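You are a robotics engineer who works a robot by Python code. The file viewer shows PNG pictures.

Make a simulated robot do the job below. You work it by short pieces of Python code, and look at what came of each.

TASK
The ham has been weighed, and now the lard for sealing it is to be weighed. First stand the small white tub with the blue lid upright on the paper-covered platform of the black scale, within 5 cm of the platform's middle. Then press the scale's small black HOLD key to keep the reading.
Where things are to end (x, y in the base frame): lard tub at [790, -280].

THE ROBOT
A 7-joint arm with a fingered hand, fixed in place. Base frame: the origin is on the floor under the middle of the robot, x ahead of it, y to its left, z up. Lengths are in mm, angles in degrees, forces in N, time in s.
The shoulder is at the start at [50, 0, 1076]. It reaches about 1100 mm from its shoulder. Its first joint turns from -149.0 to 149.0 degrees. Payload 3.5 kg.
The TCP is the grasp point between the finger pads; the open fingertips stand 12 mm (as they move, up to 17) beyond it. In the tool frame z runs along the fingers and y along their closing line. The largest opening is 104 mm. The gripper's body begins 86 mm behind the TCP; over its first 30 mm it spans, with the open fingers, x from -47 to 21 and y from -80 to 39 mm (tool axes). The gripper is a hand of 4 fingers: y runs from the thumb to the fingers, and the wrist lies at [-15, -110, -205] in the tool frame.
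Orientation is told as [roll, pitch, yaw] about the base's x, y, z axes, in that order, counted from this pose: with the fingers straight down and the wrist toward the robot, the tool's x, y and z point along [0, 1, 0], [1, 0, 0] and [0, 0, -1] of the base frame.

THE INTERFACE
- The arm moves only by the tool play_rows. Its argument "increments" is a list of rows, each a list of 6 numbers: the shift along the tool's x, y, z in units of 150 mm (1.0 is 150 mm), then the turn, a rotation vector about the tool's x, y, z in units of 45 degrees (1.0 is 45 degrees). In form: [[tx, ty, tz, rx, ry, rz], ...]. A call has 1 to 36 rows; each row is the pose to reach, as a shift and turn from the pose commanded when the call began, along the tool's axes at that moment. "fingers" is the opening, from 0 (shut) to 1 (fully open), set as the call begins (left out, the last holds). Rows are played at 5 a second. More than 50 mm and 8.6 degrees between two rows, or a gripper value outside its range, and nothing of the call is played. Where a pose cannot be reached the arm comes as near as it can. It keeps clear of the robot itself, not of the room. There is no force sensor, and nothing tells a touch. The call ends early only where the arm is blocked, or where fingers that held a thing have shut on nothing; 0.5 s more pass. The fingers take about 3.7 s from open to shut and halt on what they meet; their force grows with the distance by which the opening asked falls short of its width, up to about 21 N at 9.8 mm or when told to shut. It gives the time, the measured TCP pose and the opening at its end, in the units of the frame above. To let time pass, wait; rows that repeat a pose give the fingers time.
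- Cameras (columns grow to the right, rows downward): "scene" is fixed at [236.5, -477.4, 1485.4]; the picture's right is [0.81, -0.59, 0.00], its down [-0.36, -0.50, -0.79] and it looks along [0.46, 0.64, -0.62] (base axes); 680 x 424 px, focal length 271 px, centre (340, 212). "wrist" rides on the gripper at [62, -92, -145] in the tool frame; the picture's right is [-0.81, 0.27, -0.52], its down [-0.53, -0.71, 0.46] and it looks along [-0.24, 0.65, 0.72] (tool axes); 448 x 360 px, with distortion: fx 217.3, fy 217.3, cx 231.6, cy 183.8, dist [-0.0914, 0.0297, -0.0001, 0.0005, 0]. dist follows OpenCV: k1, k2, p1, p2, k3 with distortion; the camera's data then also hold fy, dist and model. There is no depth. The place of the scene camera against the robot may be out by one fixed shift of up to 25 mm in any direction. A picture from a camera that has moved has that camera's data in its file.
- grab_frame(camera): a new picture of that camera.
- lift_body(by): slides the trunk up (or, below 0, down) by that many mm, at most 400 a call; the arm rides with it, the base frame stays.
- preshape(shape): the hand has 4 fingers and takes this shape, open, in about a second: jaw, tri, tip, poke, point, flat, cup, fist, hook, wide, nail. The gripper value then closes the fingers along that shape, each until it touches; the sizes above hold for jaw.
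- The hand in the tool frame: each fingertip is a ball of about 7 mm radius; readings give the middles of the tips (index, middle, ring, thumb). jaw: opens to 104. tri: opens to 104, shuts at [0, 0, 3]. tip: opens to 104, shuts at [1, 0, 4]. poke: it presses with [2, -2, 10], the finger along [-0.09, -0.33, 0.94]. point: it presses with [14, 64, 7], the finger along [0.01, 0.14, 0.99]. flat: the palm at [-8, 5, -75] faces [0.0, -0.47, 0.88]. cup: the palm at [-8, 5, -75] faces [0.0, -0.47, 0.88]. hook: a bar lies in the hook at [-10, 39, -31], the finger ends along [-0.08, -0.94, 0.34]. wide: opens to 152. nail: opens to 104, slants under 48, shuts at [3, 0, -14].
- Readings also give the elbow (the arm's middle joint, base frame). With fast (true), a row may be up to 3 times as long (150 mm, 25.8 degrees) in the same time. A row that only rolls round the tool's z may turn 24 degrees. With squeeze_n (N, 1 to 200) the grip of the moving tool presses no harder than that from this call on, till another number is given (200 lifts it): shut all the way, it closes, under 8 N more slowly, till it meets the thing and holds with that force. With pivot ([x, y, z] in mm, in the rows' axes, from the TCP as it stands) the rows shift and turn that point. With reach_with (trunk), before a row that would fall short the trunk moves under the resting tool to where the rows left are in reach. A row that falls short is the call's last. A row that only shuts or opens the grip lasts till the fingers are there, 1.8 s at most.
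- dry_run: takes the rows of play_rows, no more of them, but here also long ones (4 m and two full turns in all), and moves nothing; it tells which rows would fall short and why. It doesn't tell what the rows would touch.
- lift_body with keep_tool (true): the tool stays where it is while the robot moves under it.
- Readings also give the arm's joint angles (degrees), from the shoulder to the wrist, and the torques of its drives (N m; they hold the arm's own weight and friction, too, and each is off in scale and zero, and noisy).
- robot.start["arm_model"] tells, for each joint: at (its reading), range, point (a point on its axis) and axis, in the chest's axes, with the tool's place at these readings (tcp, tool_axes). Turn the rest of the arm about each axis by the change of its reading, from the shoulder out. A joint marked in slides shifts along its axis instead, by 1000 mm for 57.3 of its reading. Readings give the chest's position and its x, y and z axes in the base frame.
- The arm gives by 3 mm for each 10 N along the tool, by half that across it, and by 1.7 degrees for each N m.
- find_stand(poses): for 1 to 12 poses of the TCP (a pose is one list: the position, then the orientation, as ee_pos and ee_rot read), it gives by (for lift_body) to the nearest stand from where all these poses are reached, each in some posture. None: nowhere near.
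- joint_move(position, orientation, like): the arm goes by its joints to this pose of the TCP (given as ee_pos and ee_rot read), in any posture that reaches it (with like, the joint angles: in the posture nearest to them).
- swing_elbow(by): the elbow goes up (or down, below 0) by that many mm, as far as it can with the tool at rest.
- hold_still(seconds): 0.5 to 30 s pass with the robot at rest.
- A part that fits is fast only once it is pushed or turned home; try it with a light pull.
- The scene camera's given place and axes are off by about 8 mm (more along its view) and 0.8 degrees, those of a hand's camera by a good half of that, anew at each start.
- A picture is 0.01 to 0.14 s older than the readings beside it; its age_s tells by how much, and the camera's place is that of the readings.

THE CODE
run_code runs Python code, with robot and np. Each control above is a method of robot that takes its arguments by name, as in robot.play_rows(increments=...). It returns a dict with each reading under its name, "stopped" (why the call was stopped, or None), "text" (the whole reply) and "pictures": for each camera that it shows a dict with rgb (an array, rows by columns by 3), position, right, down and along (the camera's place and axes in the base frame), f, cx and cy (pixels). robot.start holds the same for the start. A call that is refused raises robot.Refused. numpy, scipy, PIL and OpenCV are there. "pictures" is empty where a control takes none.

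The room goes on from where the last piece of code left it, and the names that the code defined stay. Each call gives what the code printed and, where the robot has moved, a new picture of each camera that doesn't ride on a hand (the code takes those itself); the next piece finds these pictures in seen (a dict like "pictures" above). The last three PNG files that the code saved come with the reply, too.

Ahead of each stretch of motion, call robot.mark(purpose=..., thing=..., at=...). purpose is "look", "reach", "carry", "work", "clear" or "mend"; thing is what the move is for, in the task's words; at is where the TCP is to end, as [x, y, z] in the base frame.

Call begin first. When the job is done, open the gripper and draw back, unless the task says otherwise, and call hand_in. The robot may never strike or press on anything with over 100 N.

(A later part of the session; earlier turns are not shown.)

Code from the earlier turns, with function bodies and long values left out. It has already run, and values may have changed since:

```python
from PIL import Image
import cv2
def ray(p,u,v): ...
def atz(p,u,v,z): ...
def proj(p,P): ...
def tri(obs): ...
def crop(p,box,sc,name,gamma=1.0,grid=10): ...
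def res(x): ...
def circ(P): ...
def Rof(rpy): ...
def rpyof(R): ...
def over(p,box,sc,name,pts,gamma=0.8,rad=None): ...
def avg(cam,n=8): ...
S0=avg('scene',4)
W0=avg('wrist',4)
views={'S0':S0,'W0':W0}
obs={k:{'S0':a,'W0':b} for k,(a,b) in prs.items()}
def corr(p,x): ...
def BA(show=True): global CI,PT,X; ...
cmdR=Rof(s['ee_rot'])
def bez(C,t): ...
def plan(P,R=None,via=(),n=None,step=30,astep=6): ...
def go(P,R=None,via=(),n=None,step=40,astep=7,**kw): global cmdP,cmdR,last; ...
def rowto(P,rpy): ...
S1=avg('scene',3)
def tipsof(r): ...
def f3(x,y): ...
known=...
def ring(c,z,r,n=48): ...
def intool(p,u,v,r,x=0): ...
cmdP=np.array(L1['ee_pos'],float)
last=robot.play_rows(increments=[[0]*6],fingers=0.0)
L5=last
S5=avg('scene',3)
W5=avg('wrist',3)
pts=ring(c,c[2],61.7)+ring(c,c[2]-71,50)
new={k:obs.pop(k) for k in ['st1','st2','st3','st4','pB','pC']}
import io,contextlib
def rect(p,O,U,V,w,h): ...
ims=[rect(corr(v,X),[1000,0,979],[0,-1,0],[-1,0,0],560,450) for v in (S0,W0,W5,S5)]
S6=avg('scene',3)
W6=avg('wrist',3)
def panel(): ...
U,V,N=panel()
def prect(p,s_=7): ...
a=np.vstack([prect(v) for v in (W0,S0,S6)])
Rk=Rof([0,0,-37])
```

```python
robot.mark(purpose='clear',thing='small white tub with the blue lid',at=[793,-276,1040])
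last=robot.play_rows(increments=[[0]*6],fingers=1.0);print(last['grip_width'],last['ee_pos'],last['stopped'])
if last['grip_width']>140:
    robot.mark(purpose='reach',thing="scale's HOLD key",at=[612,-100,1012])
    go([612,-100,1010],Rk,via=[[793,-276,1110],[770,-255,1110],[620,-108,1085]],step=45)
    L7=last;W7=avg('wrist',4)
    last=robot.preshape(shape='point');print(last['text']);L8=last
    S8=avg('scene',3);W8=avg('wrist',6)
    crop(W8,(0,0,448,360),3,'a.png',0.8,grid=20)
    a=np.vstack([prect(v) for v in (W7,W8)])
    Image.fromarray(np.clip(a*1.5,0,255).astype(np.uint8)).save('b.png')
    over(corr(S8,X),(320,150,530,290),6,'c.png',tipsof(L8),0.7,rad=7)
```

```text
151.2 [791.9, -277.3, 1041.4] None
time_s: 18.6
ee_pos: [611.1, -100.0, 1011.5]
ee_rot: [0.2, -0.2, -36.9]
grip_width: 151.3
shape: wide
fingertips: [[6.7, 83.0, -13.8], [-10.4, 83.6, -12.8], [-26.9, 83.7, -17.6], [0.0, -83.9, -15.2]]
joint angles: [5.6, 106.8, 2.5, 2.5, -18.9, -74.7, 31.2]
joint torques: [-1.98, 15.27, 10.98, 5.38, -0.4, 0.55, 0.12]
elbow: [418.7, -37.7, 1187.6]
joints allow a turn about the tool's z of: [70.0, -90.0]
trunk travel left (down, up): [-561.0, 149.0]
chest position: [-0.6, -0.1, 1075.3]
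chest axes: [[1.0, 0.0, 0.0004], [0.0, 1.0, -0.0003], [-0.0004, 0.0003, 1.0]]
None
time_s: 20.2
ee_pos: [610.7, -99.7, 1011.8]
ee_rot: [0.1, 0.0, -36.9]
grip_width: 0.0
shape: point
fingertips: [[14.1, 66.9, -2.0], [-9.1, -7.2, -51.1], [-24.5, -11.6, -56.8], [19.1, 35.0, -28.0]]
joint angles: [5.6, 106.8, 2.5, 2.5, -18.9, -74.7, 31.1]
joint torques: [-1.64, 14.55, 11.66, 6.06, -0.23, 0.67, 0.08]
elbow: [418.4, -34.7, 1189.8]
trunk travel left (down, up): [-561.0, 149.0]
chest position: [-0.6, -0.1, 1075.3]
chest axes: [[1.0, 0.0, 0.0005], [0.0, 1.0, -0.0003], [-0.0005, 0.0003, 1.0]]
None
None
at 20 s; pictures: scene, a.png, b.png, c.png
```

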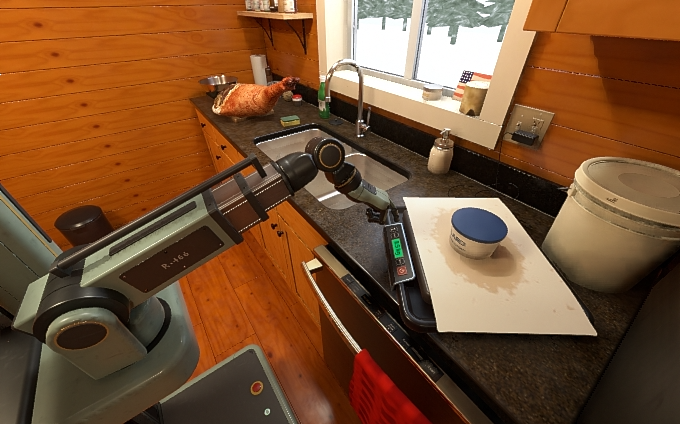

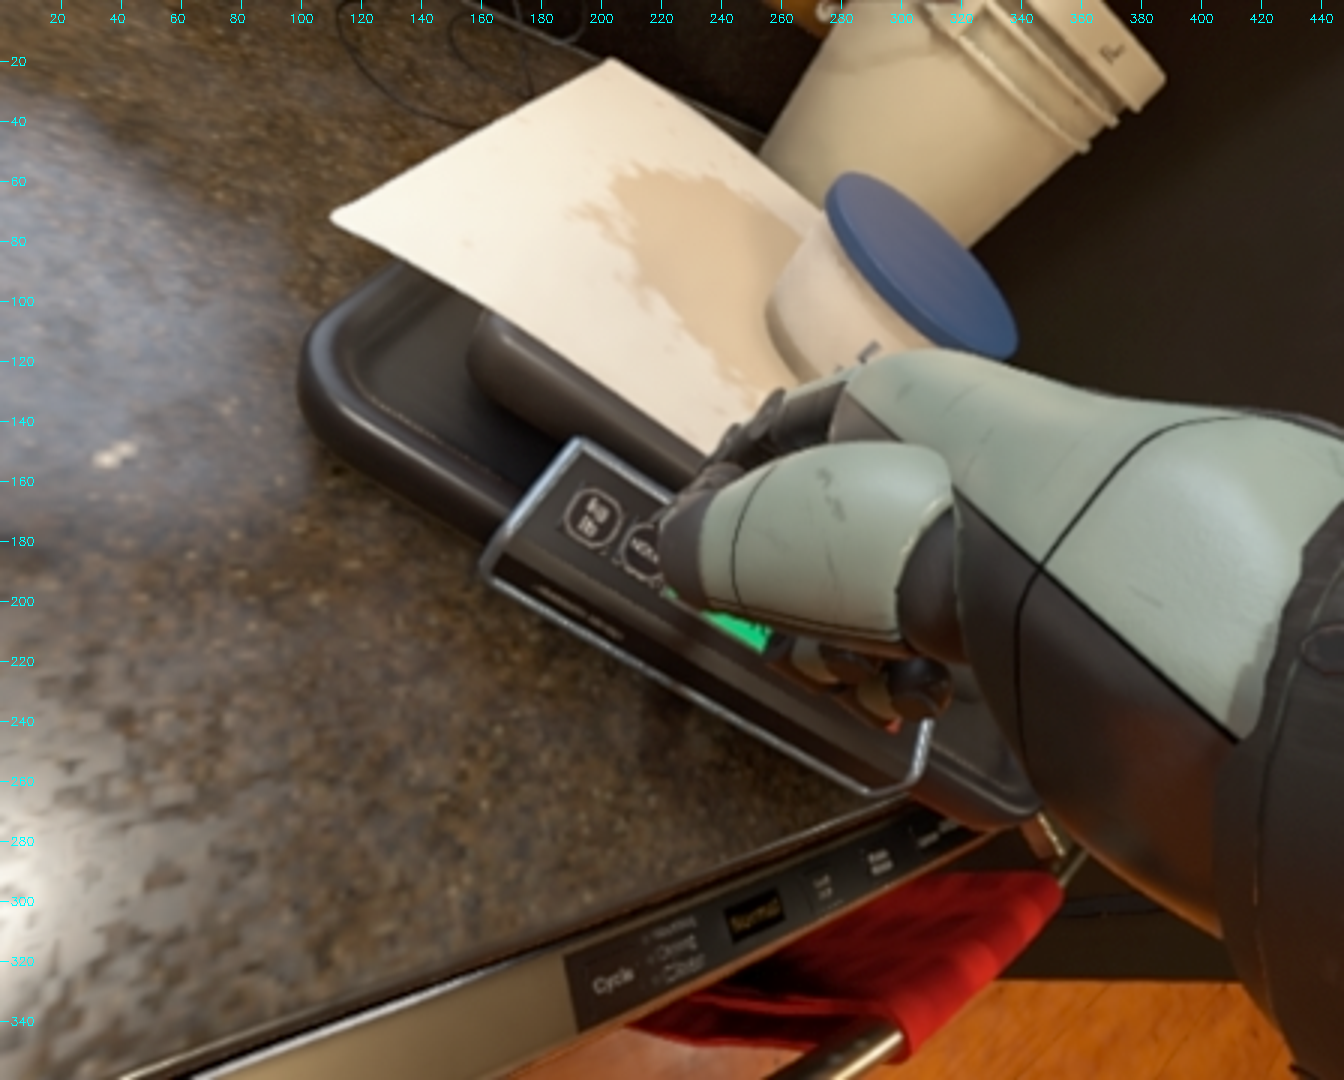

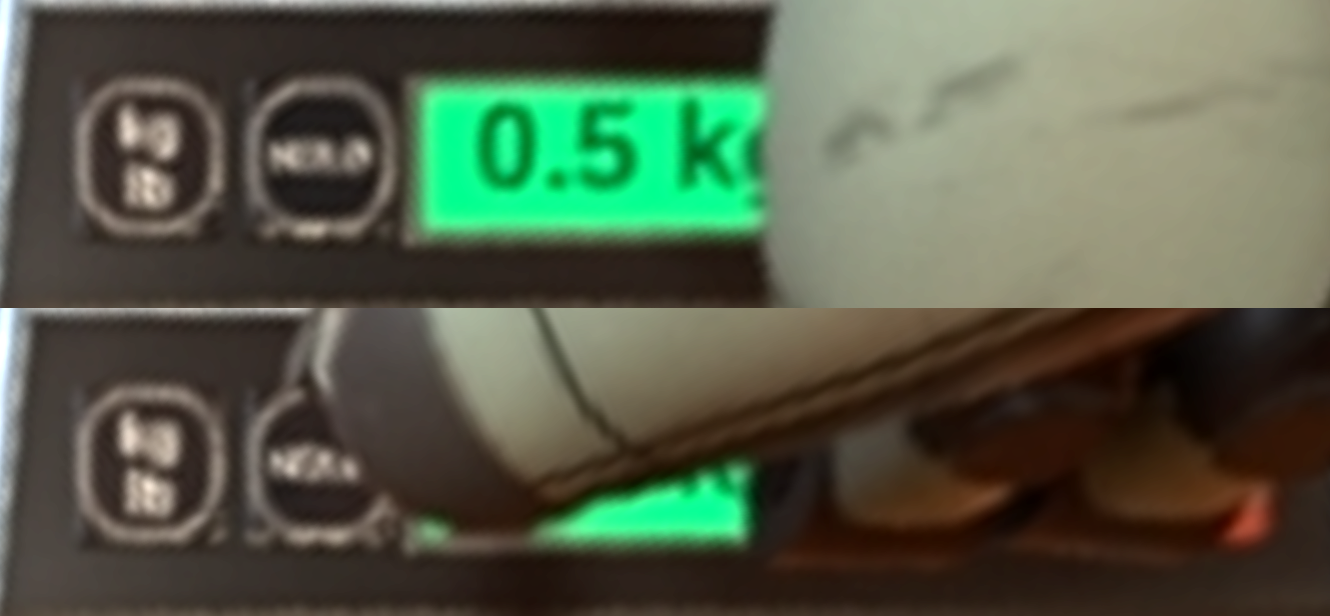

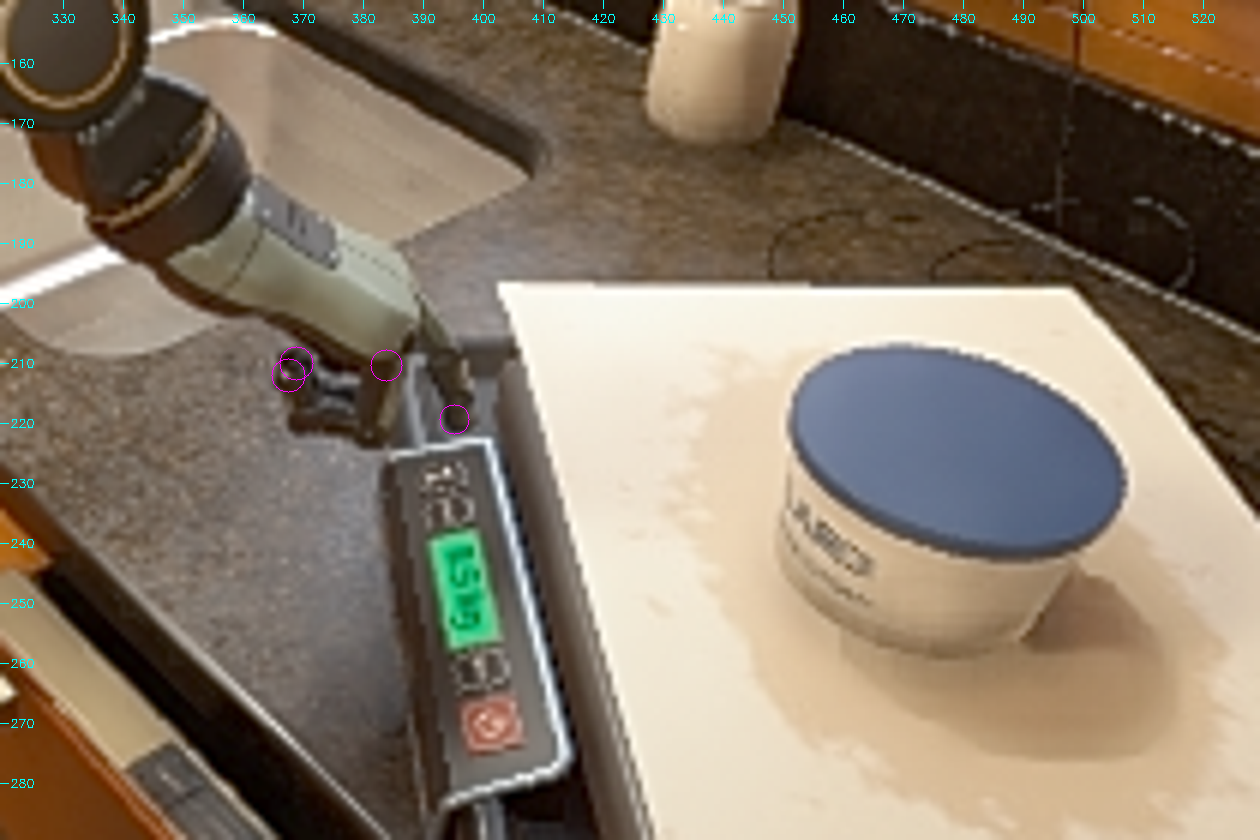

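```python
views['W7']=W7;views['W8']=W8
def r2p(p,x,y): return tuple(proj(corr(p,X),PT['k2']-45*U-22*V+U*x/7+V*y/7))
obs['k2']['W7']=r2p(W7,321,156);obs['k1']['W7']=r2p(W7,149,156);obs['k1']['W8']=r2p(W8,150,463-308)
obs['d_bl']['W7']=r2p(W7,415,79);obs['d_fl']['W7']=r2p(W7,415,239)
obs['speck']['W8']=f3(114,455);obs['pB']['W8']=f3(610,58)
obs['pA']={'S0':(402.4,196.6),'W8':f3(328,215)}
known.append(('S0',tipsof(L8)[0],(395.3,219.2),.7))
BA()
print('tip',tipsof(L8)[0])
c=[789,-280.5,1046.5]
over(corr(W8,X),(240,40,360,140),8,'a.png',ring(c,c[2],61.7))
over(corr(S8,X),(440,190,520,270),10,'b.png',ring(c,c[2],61.7))
over(corr(W7,X),(175,150,255,215),14,'c.png',[PT['k2'],PT['k1']],0.6)
```

```text
cam [ 5.77 13.99 -0.65 -0.49 -0.38  0.19  1.62  1.79  5.8  -0.03  0.14  0.66] [2.51 2.32 1.94 0.15 0.18 0.11 0.67 0.65 0.84 0.08 0.07 0.09] cost 20.53952918559912
power [ 600.9 -229.5  958.7] [1.  1.2 1.3]
k3 [ 618.2 -207.5  958.2] [1.  1.1 1.4]
k2 [ 674.9 -131.1  958.6] [0.9 1.  1.3]
k1 [ 689.8 -112.1  958.1] [1.  0.9 1.3]
d_fl [ 658.1 -135.3  954.7] [0.9 1.  1.3]
d_bl [ 675.2 -148.6  961.2] [0.9 1.  1.3]
d_br [ 635.8 -202.3  960.9] [1.  1.1 1.4]
d_fr [ 619.  -189.3  954.6] [1.  1.1 1.4]
speck [738.3  39.5 913. ] [1.4 0.7 1.8]
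wc [1183.3  -88.1 1052.7] [3.1 1.4 1.8]
wi [1182.8   -3.2 1136.9] [2.6 1.  1.1]
otr [1199.1 -209.  1207. ] [2.7 1.4 1.3]
otl [1196.2  -95.8 1207.3] [1.9 1.2 0.9]
scr1 [1197.  -129.2 1178.9] [1.9 1.2 0.9]
scr2 [1197.5 -176.4 1197.4] [2.7 1.4 1.4]
notch [1188.6   38.2 1160.2] [2.8 0.9 1. ]
st1 [ 690.3 -236.   975.4] [1.1 1.1 1.4]
st2 [ 717.7 -200.7  975. ] [0.7 0.6 1.2]
st3 [ 767.  -492.7  971. ] [0.9 1.3 1.4]
st4 [ 711.5 -422.7  973.3] [0.8 1.1 1.4]
pB [1060.7 -208.5  964.9] [2.1 0.9 1.6]
pC [ 784.8 -564.2  962.9] [1.  1.4 1.4]
pA [815.4 -25.2 968. ] [2.2 0.7 1.8]
lid [932.2  14.9 986.2  61.7] [0.8 0.7 1.1 0.3]
big prior [ 0.4  1.1 -0.  -1.  -0.8  0.4  0.6  0.7  1.7 -0.1  0.5  2.2]
tip [ 672.66272007 -128.59536799 1013.82460608]
at 20 s; pictures: a.png, b.png, c.png
```

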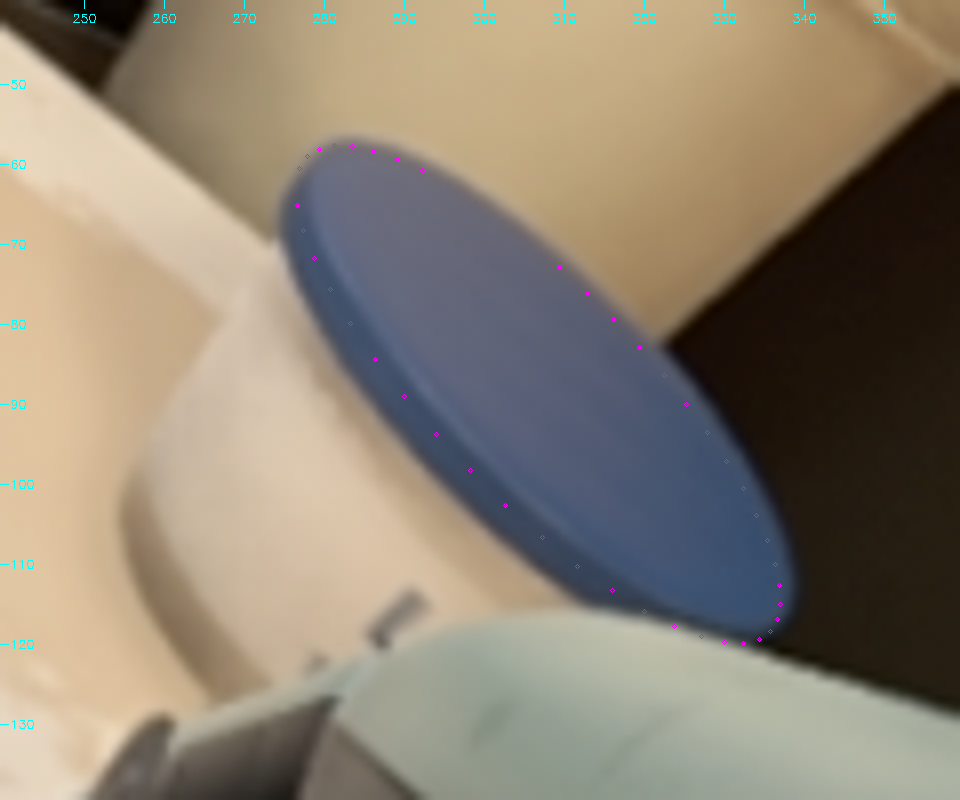

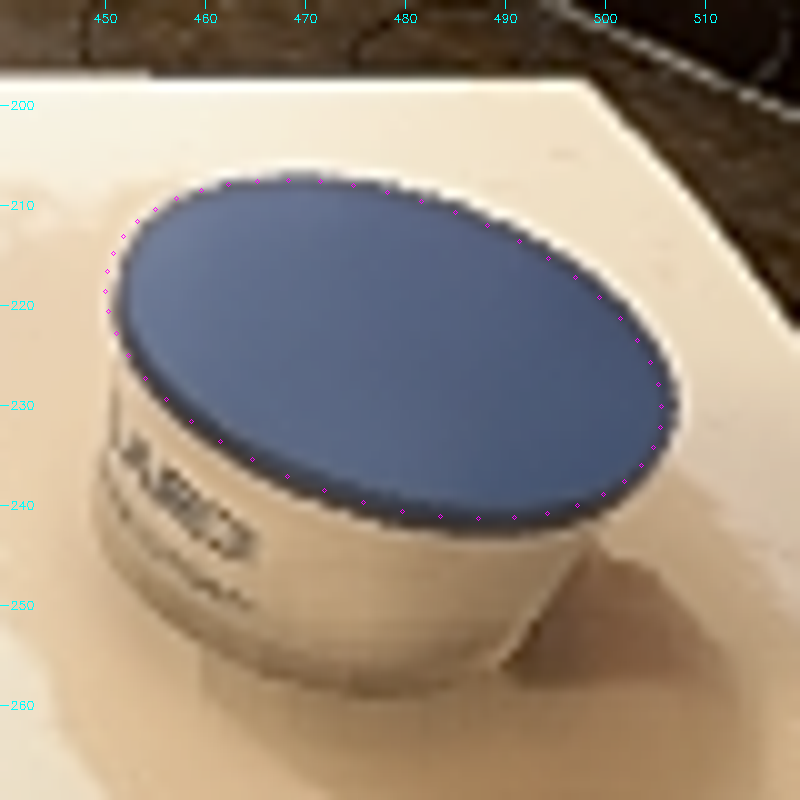

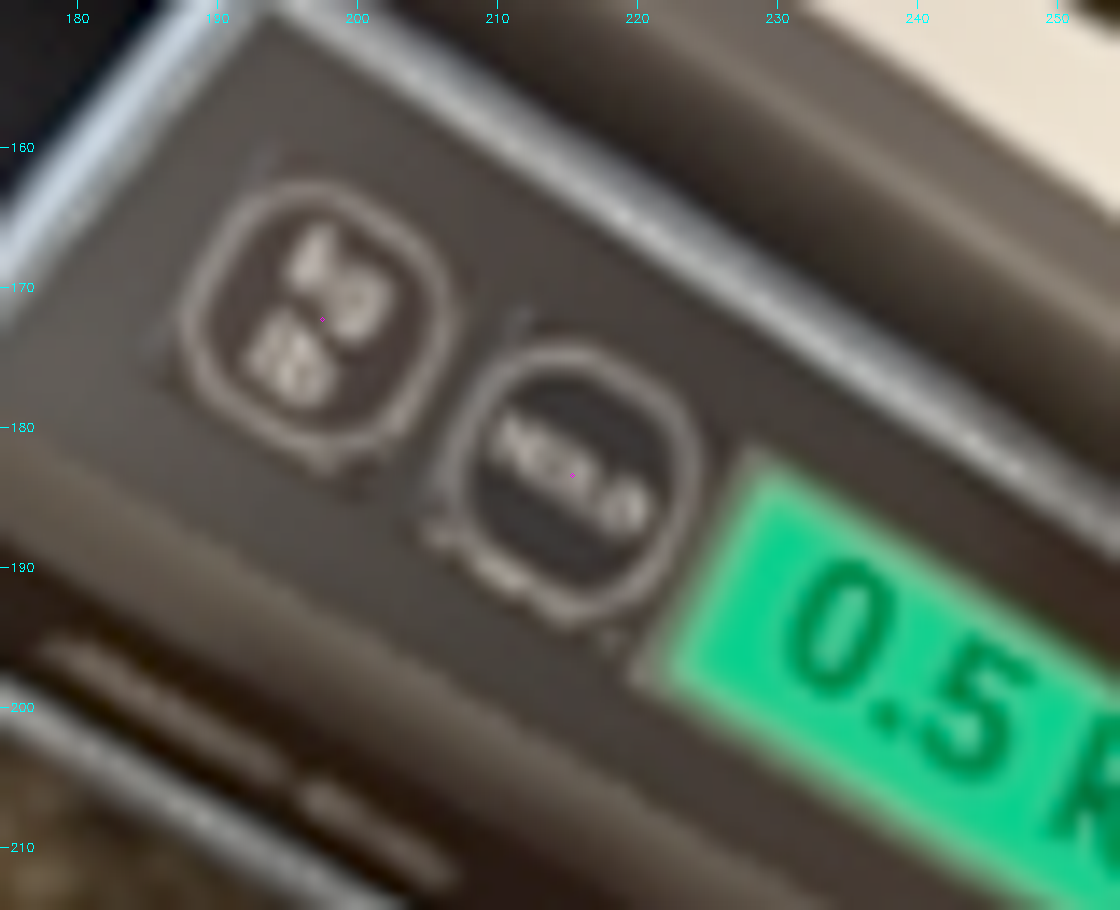

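```python
U,V,N=panel()
off=cmdP-tipsof(L8)[0]
Pk=PT['k2']+3*N+off
robot.mark(purpose='work',thing="scale's HOLD key",at=[float(round(a,1)) for a in Pk])
rows=[[*(cmdR.T@(q+off-cmdP)/150),0,0,0] for q in [np.array([672,-128.3,1005]),np.array([671,-127.8,991]),PT['k2']+20*N,PT['k2']+12*N,PT['k2']+8*N,PT['k2']+5*N,PT['k2']+3*N]]
last=robot.play_rows(increments=[[float(a) for a in r] for r in rows]);cmdP=Pk;L9=last;print(last['text'])
t=tipsof(L9)[0];print('tip',t,[(t-PT['k2'])@a for a in (U,V,N)])
S9=avg('scene',2);W9=avg('wrist',2)
crop(W9,(170,100,340,240),7,'a.png',0.7)
over(corr(S9,X),(355,200,435,290),12,'b.png',tipsof(L9),0.7,rad=7)
```

```text
time_s: 21.9
ee_pos: [612.2, -100.5, 963.0]
ee_rot: [0.2, -1.0, -36.9]
grip_width: 0.0
shape: point
fingertips: [[13.9, 62.9, -0.9], [-8.6, -7.0, -56.8], [-25.0, -9.4, -62.7], [17.6, 31.2, -27.3]]
joint angles: [5.6, 101.0, 2.1, 2.1, -19.8, -68.4, 33.2]
joint torques: [-0.58, 8.97, 9.57, 5.04, -0.26, -0.11, 0.09]
elbow: [414.9, -37.7, 1147.6]
joints allow a turn about the tool's z of: [80.0, -90.0]
trunk travel left (down, up): [-561.0, 149.0]
chest position: [-1.2, 1.9, 1075.1]
chest axes: [[1.0, 0.0001, 0.0014], [-0.0001, 1.0, -0.0007], [-0.0014, 0.0007, 1.0]]
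tip [ 670.82317021 -127.13770413  965.04612647] [np.float64(-0.6834899494369188), np.float64(3.592210794540196), np.float64(7.820956269206391)]
None
None
at 22 s; pictures: scene, a.png, b.png
```

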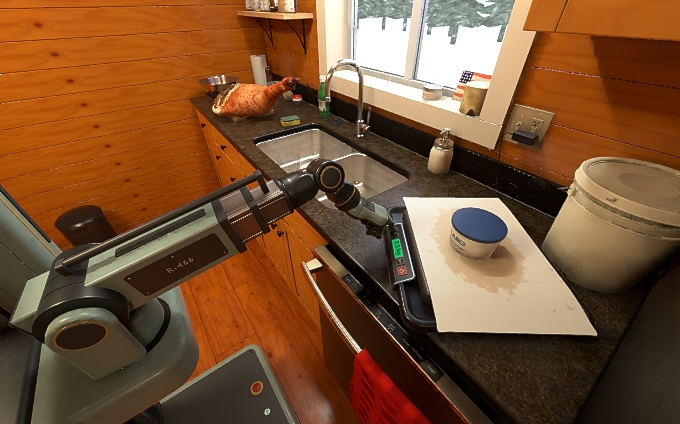

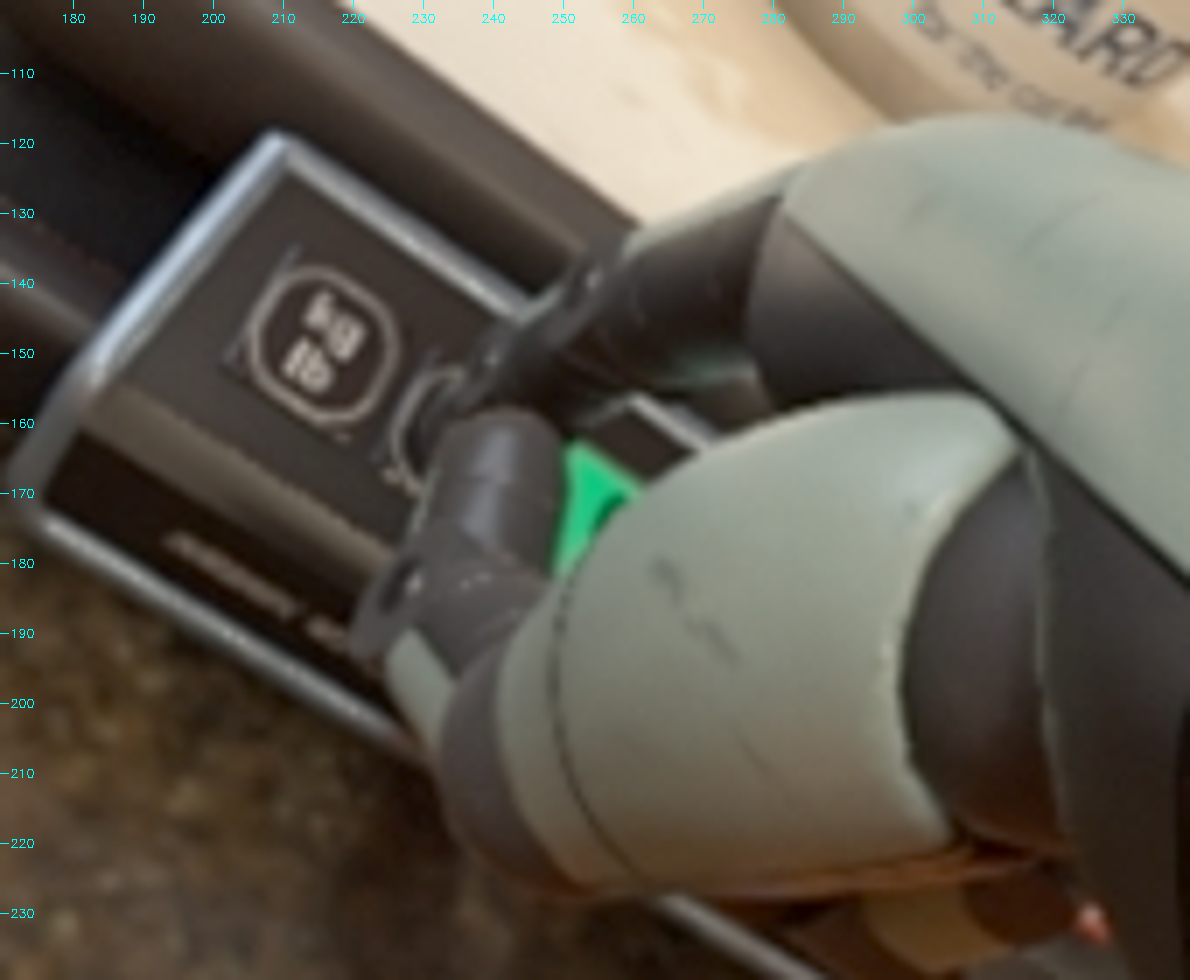

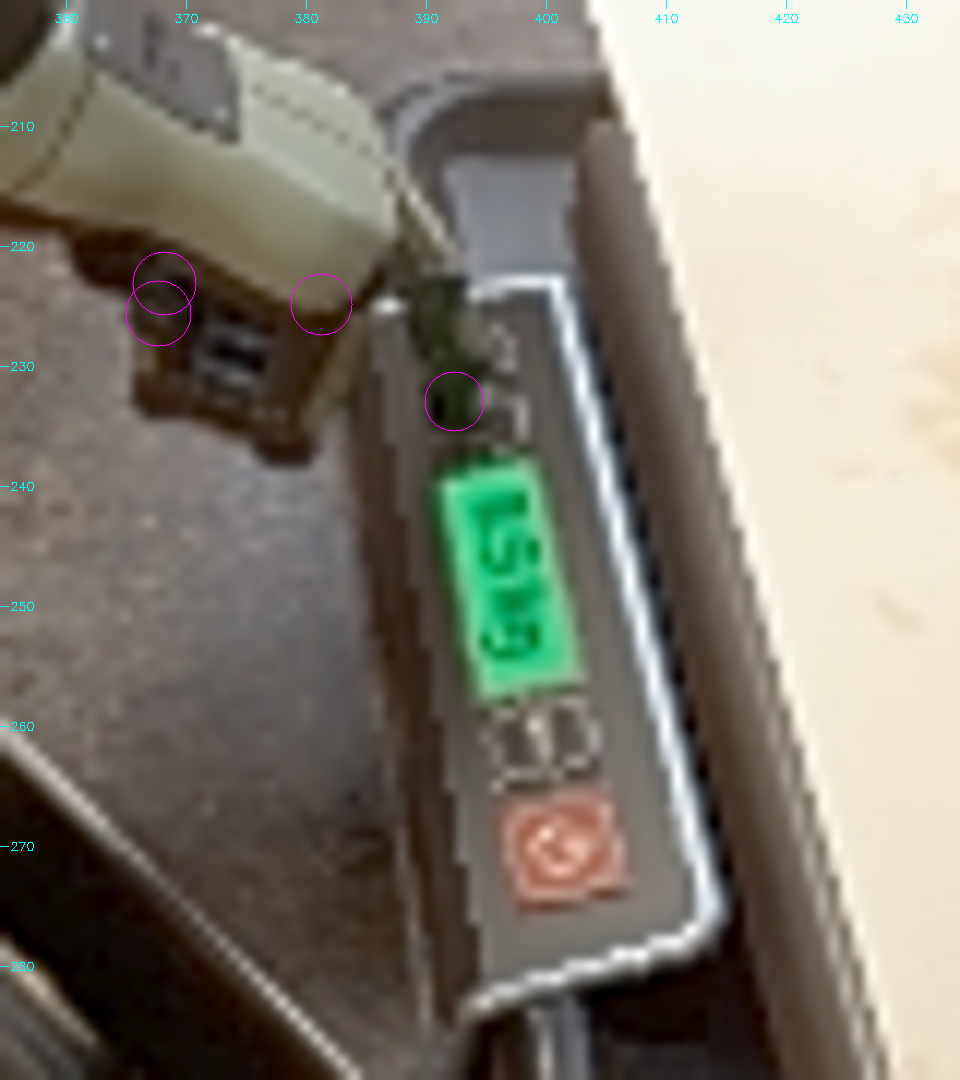

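```python
S9=avg('scene',5);W9=avg('wrist',4)
a=np.vstack([prect(v) for v in (S8,S9,W7,W9)])
Image.fromarray(np.clip(a*1.2,0,255).astype(np.uint8)).save('a.png')
print(S8['rgb'][240:256,395:399].mean((0,1)),S9['rgb'][240:256,395:399].mean((0,1)))
```

```text
None
None
[ 14.546875 153.703125  78.109375] [ 14.78125  153.421875  78.03125 ]
at 22 s; pictures: a.png
```

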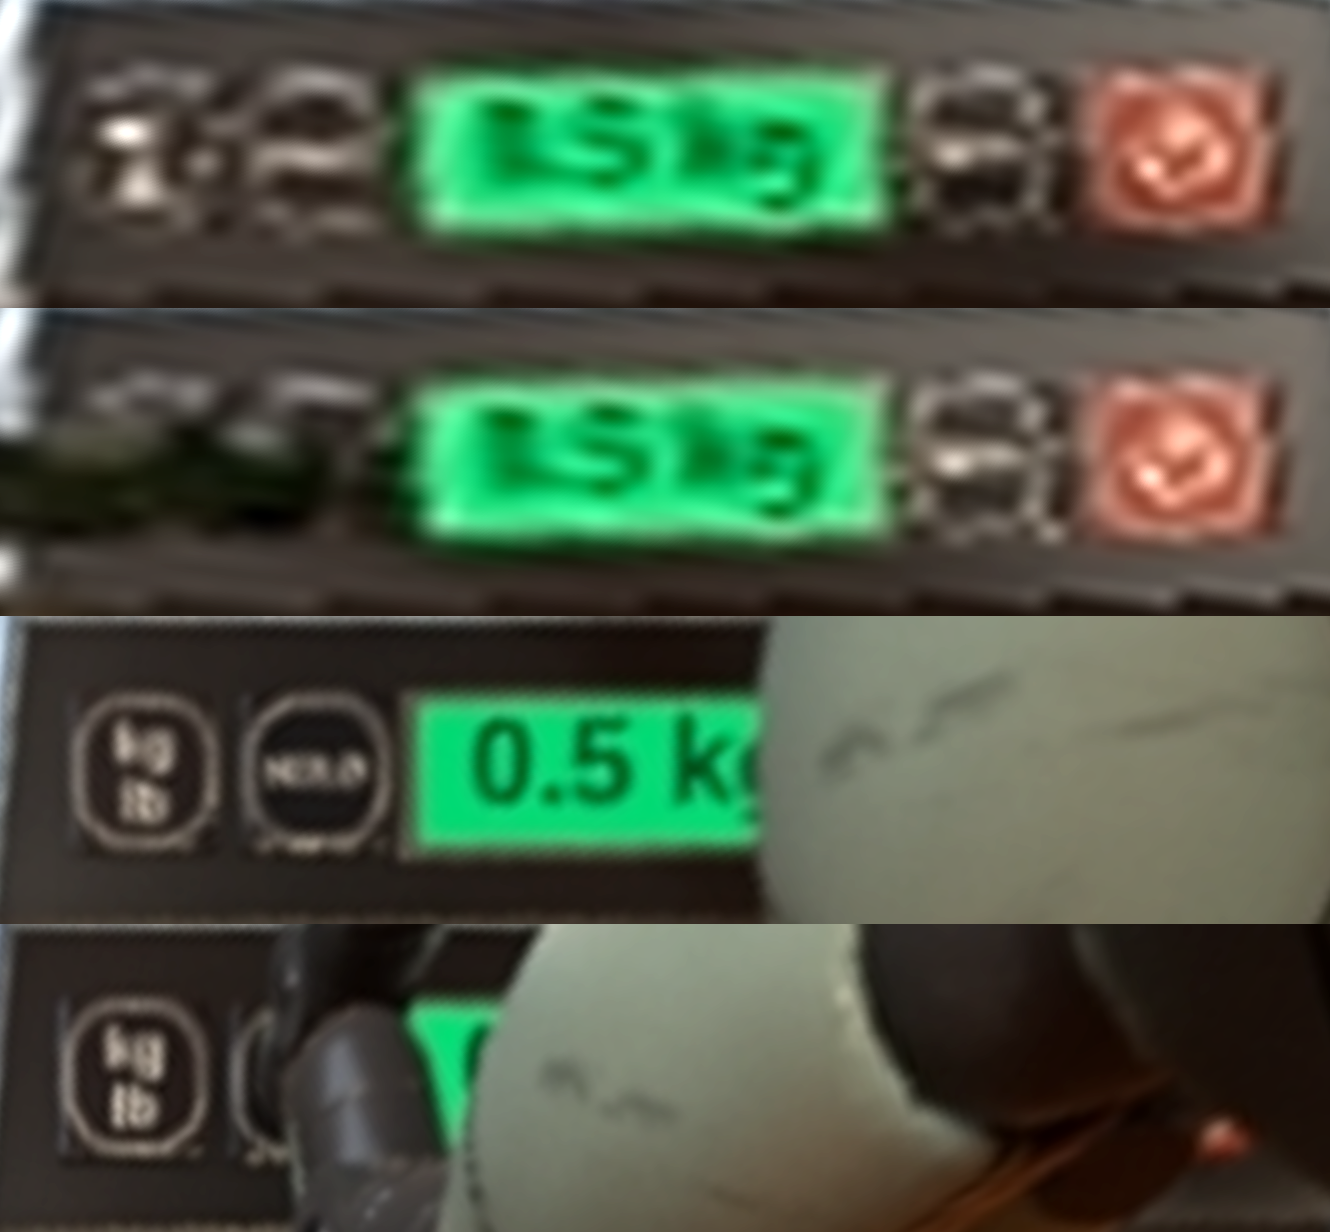

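```python
go(cmdP+np.array([0.4,-0.3,-5]),n=2);L10=last
t=tipsof(L10)[0];print('tip',t,[(t-PT['k2'])@a for a in (U,V,N)])
S10=avg('scene',4);W10=avg('wrist',3)
a=np.vstack([prect(v) for v in (S9,S10,W9,W10)])
Image.fromarray(np.clip(a*1.3,0,255).astype(np.uint8)).save('a.png')
crop(W10,(170,100,340,240),7,'b.png',0.7)
```

```text
time_s: 22.5
ee_pos: [611.9, -99.4, 962.8]
ee_rot: [0.6, -1.9, -36.7]
grip_width: 0.0
shape: point
fingertips: [[13.3, 64.0, 0.3], [-8.6, -7.0, -56.8], [-25.0, -9.4, -62.7], [17.6, 31.2, -27.3]]
joint angles: [5.5, 100.6, 2.0, 2.0, -20.2, -67.3, 33.6]
joint torques: [0.65, 3.42, 11.41, 6.79, -0.09, -1.04, 0.03]
elbow: [413.7, -35.2, 1143.4]
joints allow a turn about the tool's z of: [80.0, -100.0]
trunk travel left (down, up): [-561.0, 149.0]
chest position: [-2.8, 1.0, 1075.8]
chest axes: [[1.0, 0.0001, 0.0021], [-0.0001, 1.0, -0.001], [-0.0021, 0.001, 1.0]]
tip [ 671.13955803 -126.96461542  964.76131095] [np.float64(-1.0124532648656763), np.float64(3.5326370787066472), np.float64(7.505654902587691)]
None
None
at 23 s; pictures: scene, a.png, b.png
```

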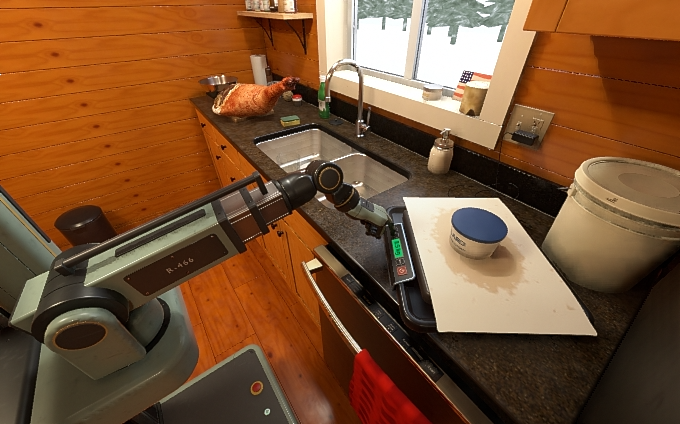

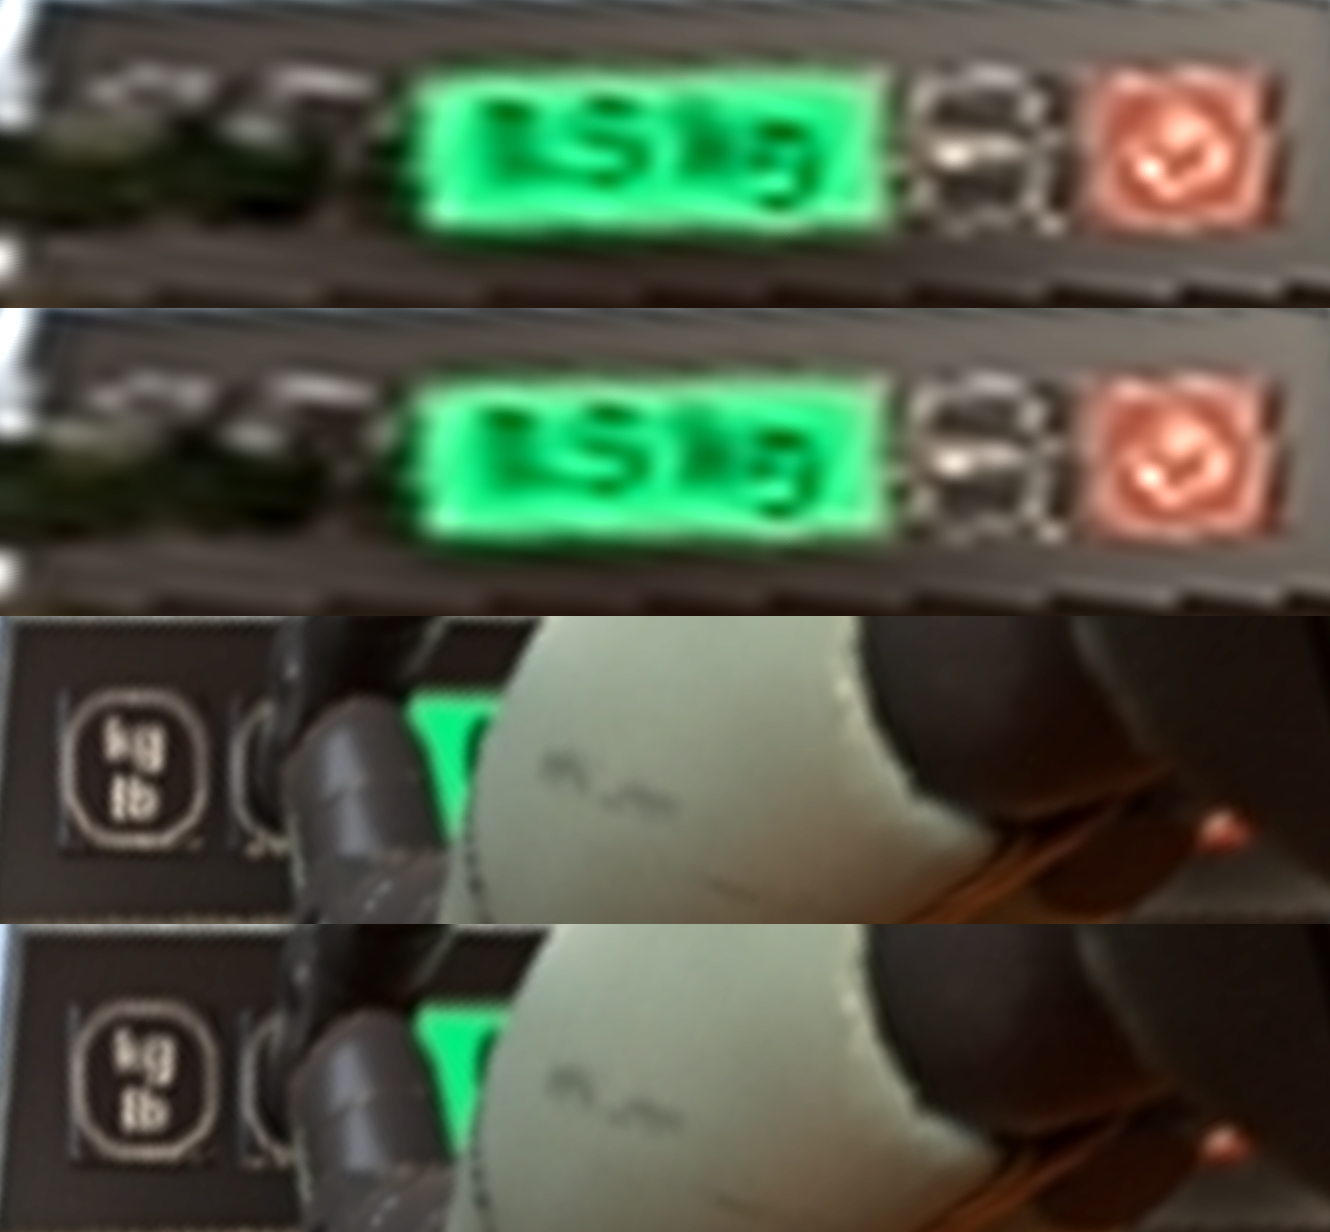

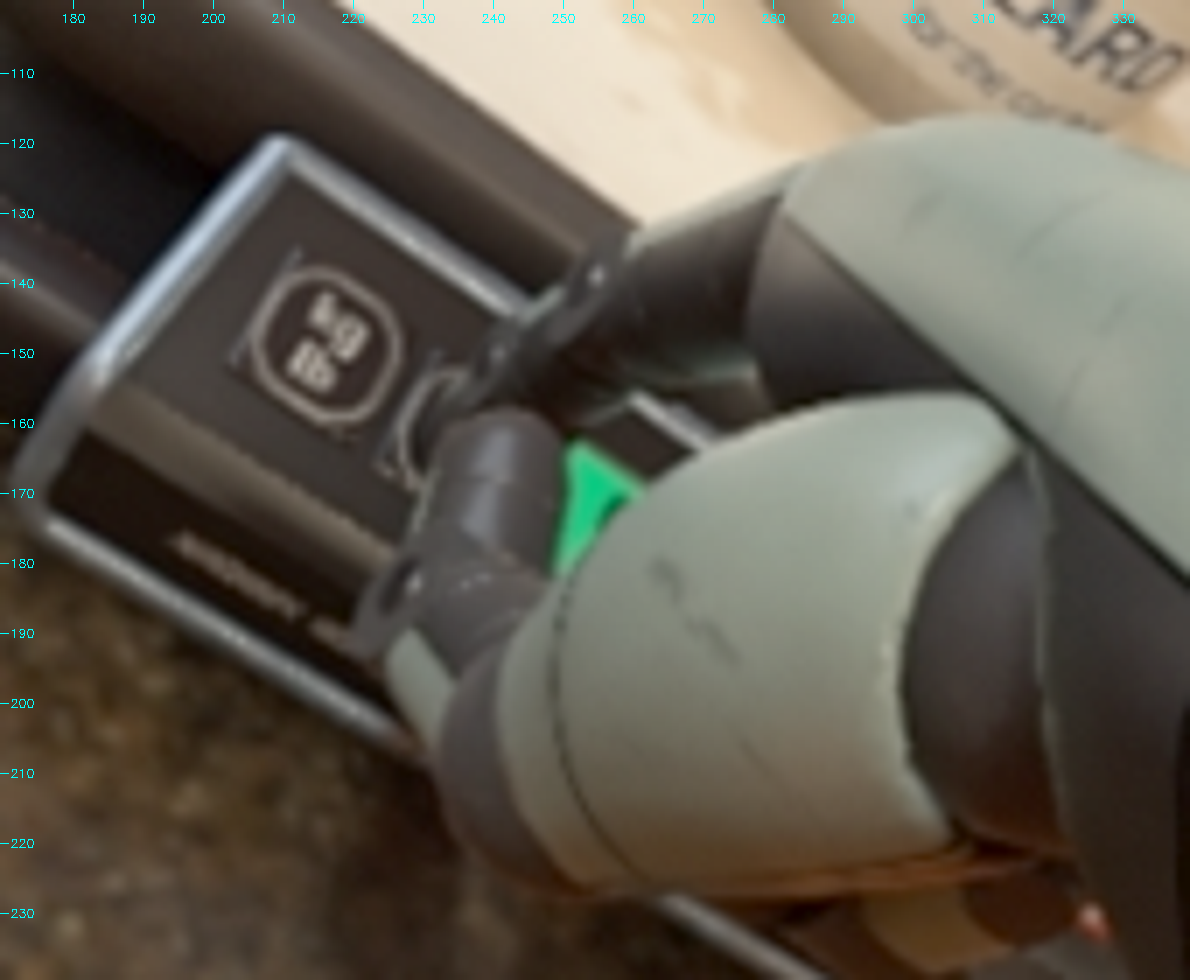

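```python
def prect2(p,s_=14,du=0,dv=0): return rect(corr(p,X),PT['k2']+(du-40)*U+(dv-16)*V,U/s_,V/s_,64*s_,32*s_)
from scipy.optimize import minimize
def g(a): return a.astype(float).mean(2)
A=g(prect2(W7))
def match(p,box):
    best=[]
    B=g(prect2(p));x0,y0,x1,y1=box
    r=cv2.matchTemplate(A[y0-40:y1+40,x0-40:x1+40].astype(np.float32),B[y0:y1,x0:x1].astype(np.float32),cv2.TM_CCOEFF_NORMED)
    _,m,_,l=cv2.minMaxLoc(r);return round(m,2),(-(np.array(l)-40)/14).round(2)
for p in (W9,W10): print(match(p,(60,50,380,400)),match(p,(385,85,450,360)))
a=np.vstack([np.hstack([prect2(v,11) for v in r]) for r in ((W7,S8),(W9,S9),(W10,S10))])
Image.fromarray(np.clip(a*1.6,0,255).astype(np.uint8)).save('a.png')
```

```text
(0.96, array([-1.36, -0.36])) (0.78, array([-1.57,  0.21]))
(0.96, array([0.  , 0.14])) (0.96, array([-0.14,  0.64]))
at 23 s; pictures: a.png
```

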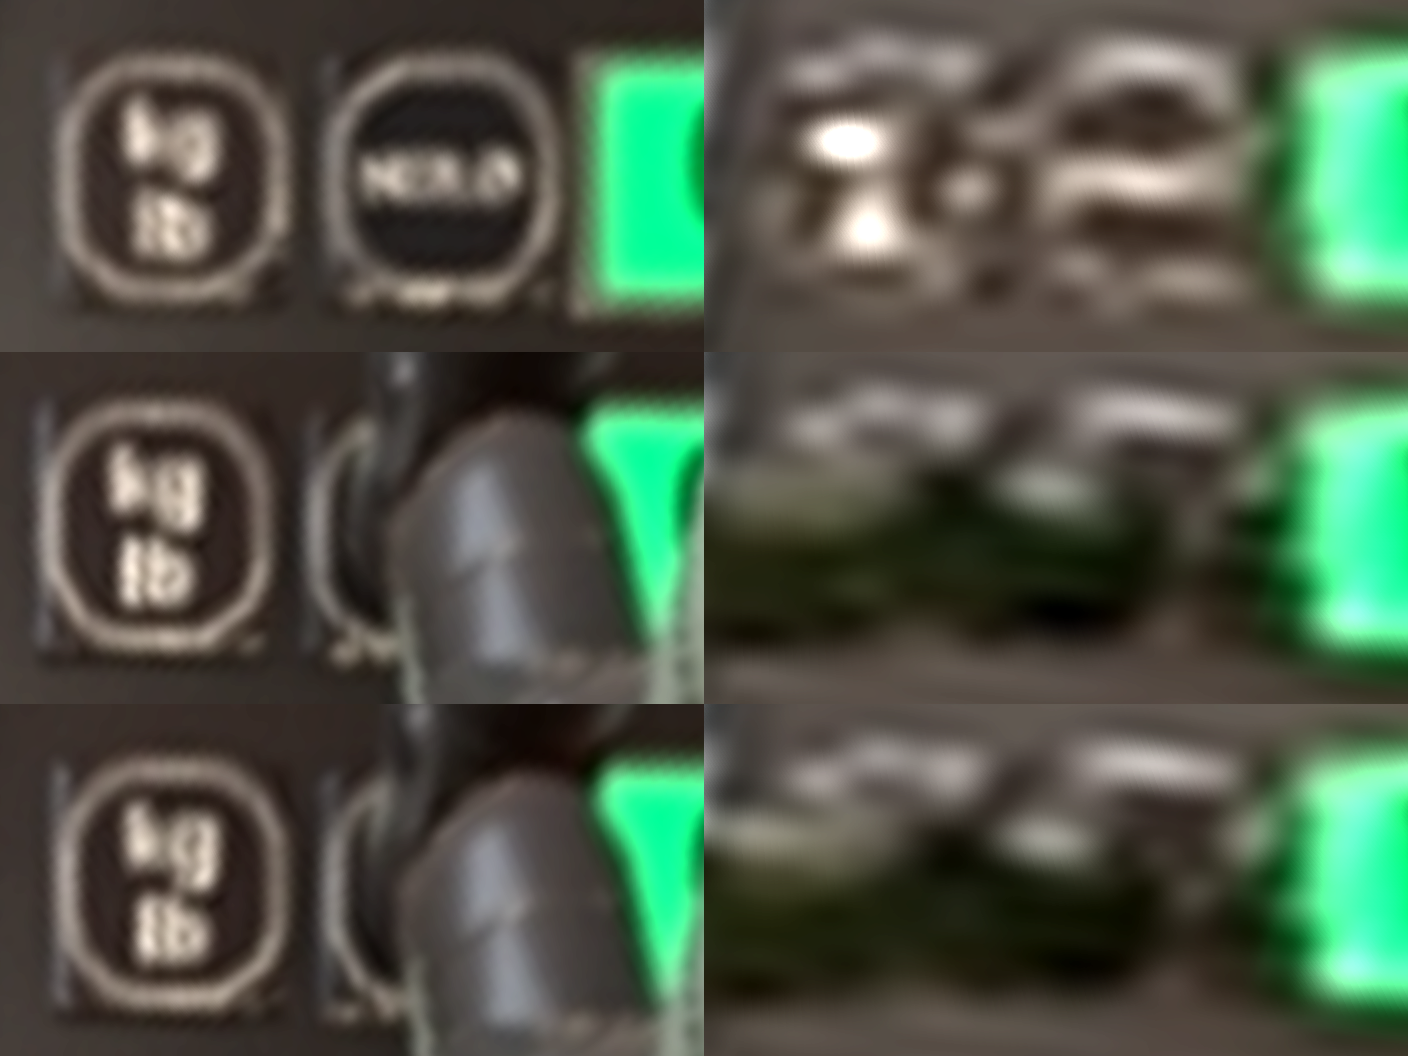

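```python
robot.mark(purpose='clear',thing="scale's HOLD key",at=[585,-98,1080])
go([585,-98,1080],via=[cmdP+45*N],step=35)
last=robot.preshape(shape='jaw');print(last['grip_width'],last['stopped'])
S11=avg('scene',4);W11=avg('wrist',4)
a=np.vstack([prect(v) for v in (S8,S11,W7,W11)])
Image.fromarray(np.clip(a*1.3,0,255).astype(np.uint8)).save('a.png')
crop(W11,(0,0,448,360),3,'b.png',0.8,grid=0)
d=np.abs(S11['rgb'].astype(int)-S1['rgb']).max(2)
Image.fromarray(np.clip(d*4,0,255).astype(np.uint8)).resize((1360,848)).save('c.png')
```

```text
time_s: 24.9
ee_pos: [585.1, -98.3, 1079.9]
ee_rot: [0.1, -0.2, -36.9]
grip_width: 0.0
shape: point
fingertips: [[13.3, 64.0, 0.3], [-8.9, -7.5, -57.6], [-25.0, -9.4, -62.7], [17.6, 31.2, -27.3]]
joint angles: [5.7, 115.5, 2.5, 2.5, -18.3, -83.0, 28.2]
joint torques: [-1.48, 14.03, 17.03, 9.05, -0.26, 0.51, 0.03]
elbow: [399.6, -35.2, 1244.2]
joints allow a turn about the tool's z of: [60.0, -80.0]
trunk travel left (down, up): [-561.0, 149.0]
chest position: [-0.7, 0.3, 1075.1]
chest axes: [[1.0, 0.0, 0.0004], [0.0, 1.0, -0.0003], [-0.0004, 0.0003, 1.0]]
97.5 None
None
None
at 26 s; pictures: scene, a.png, b.png, c.png
```

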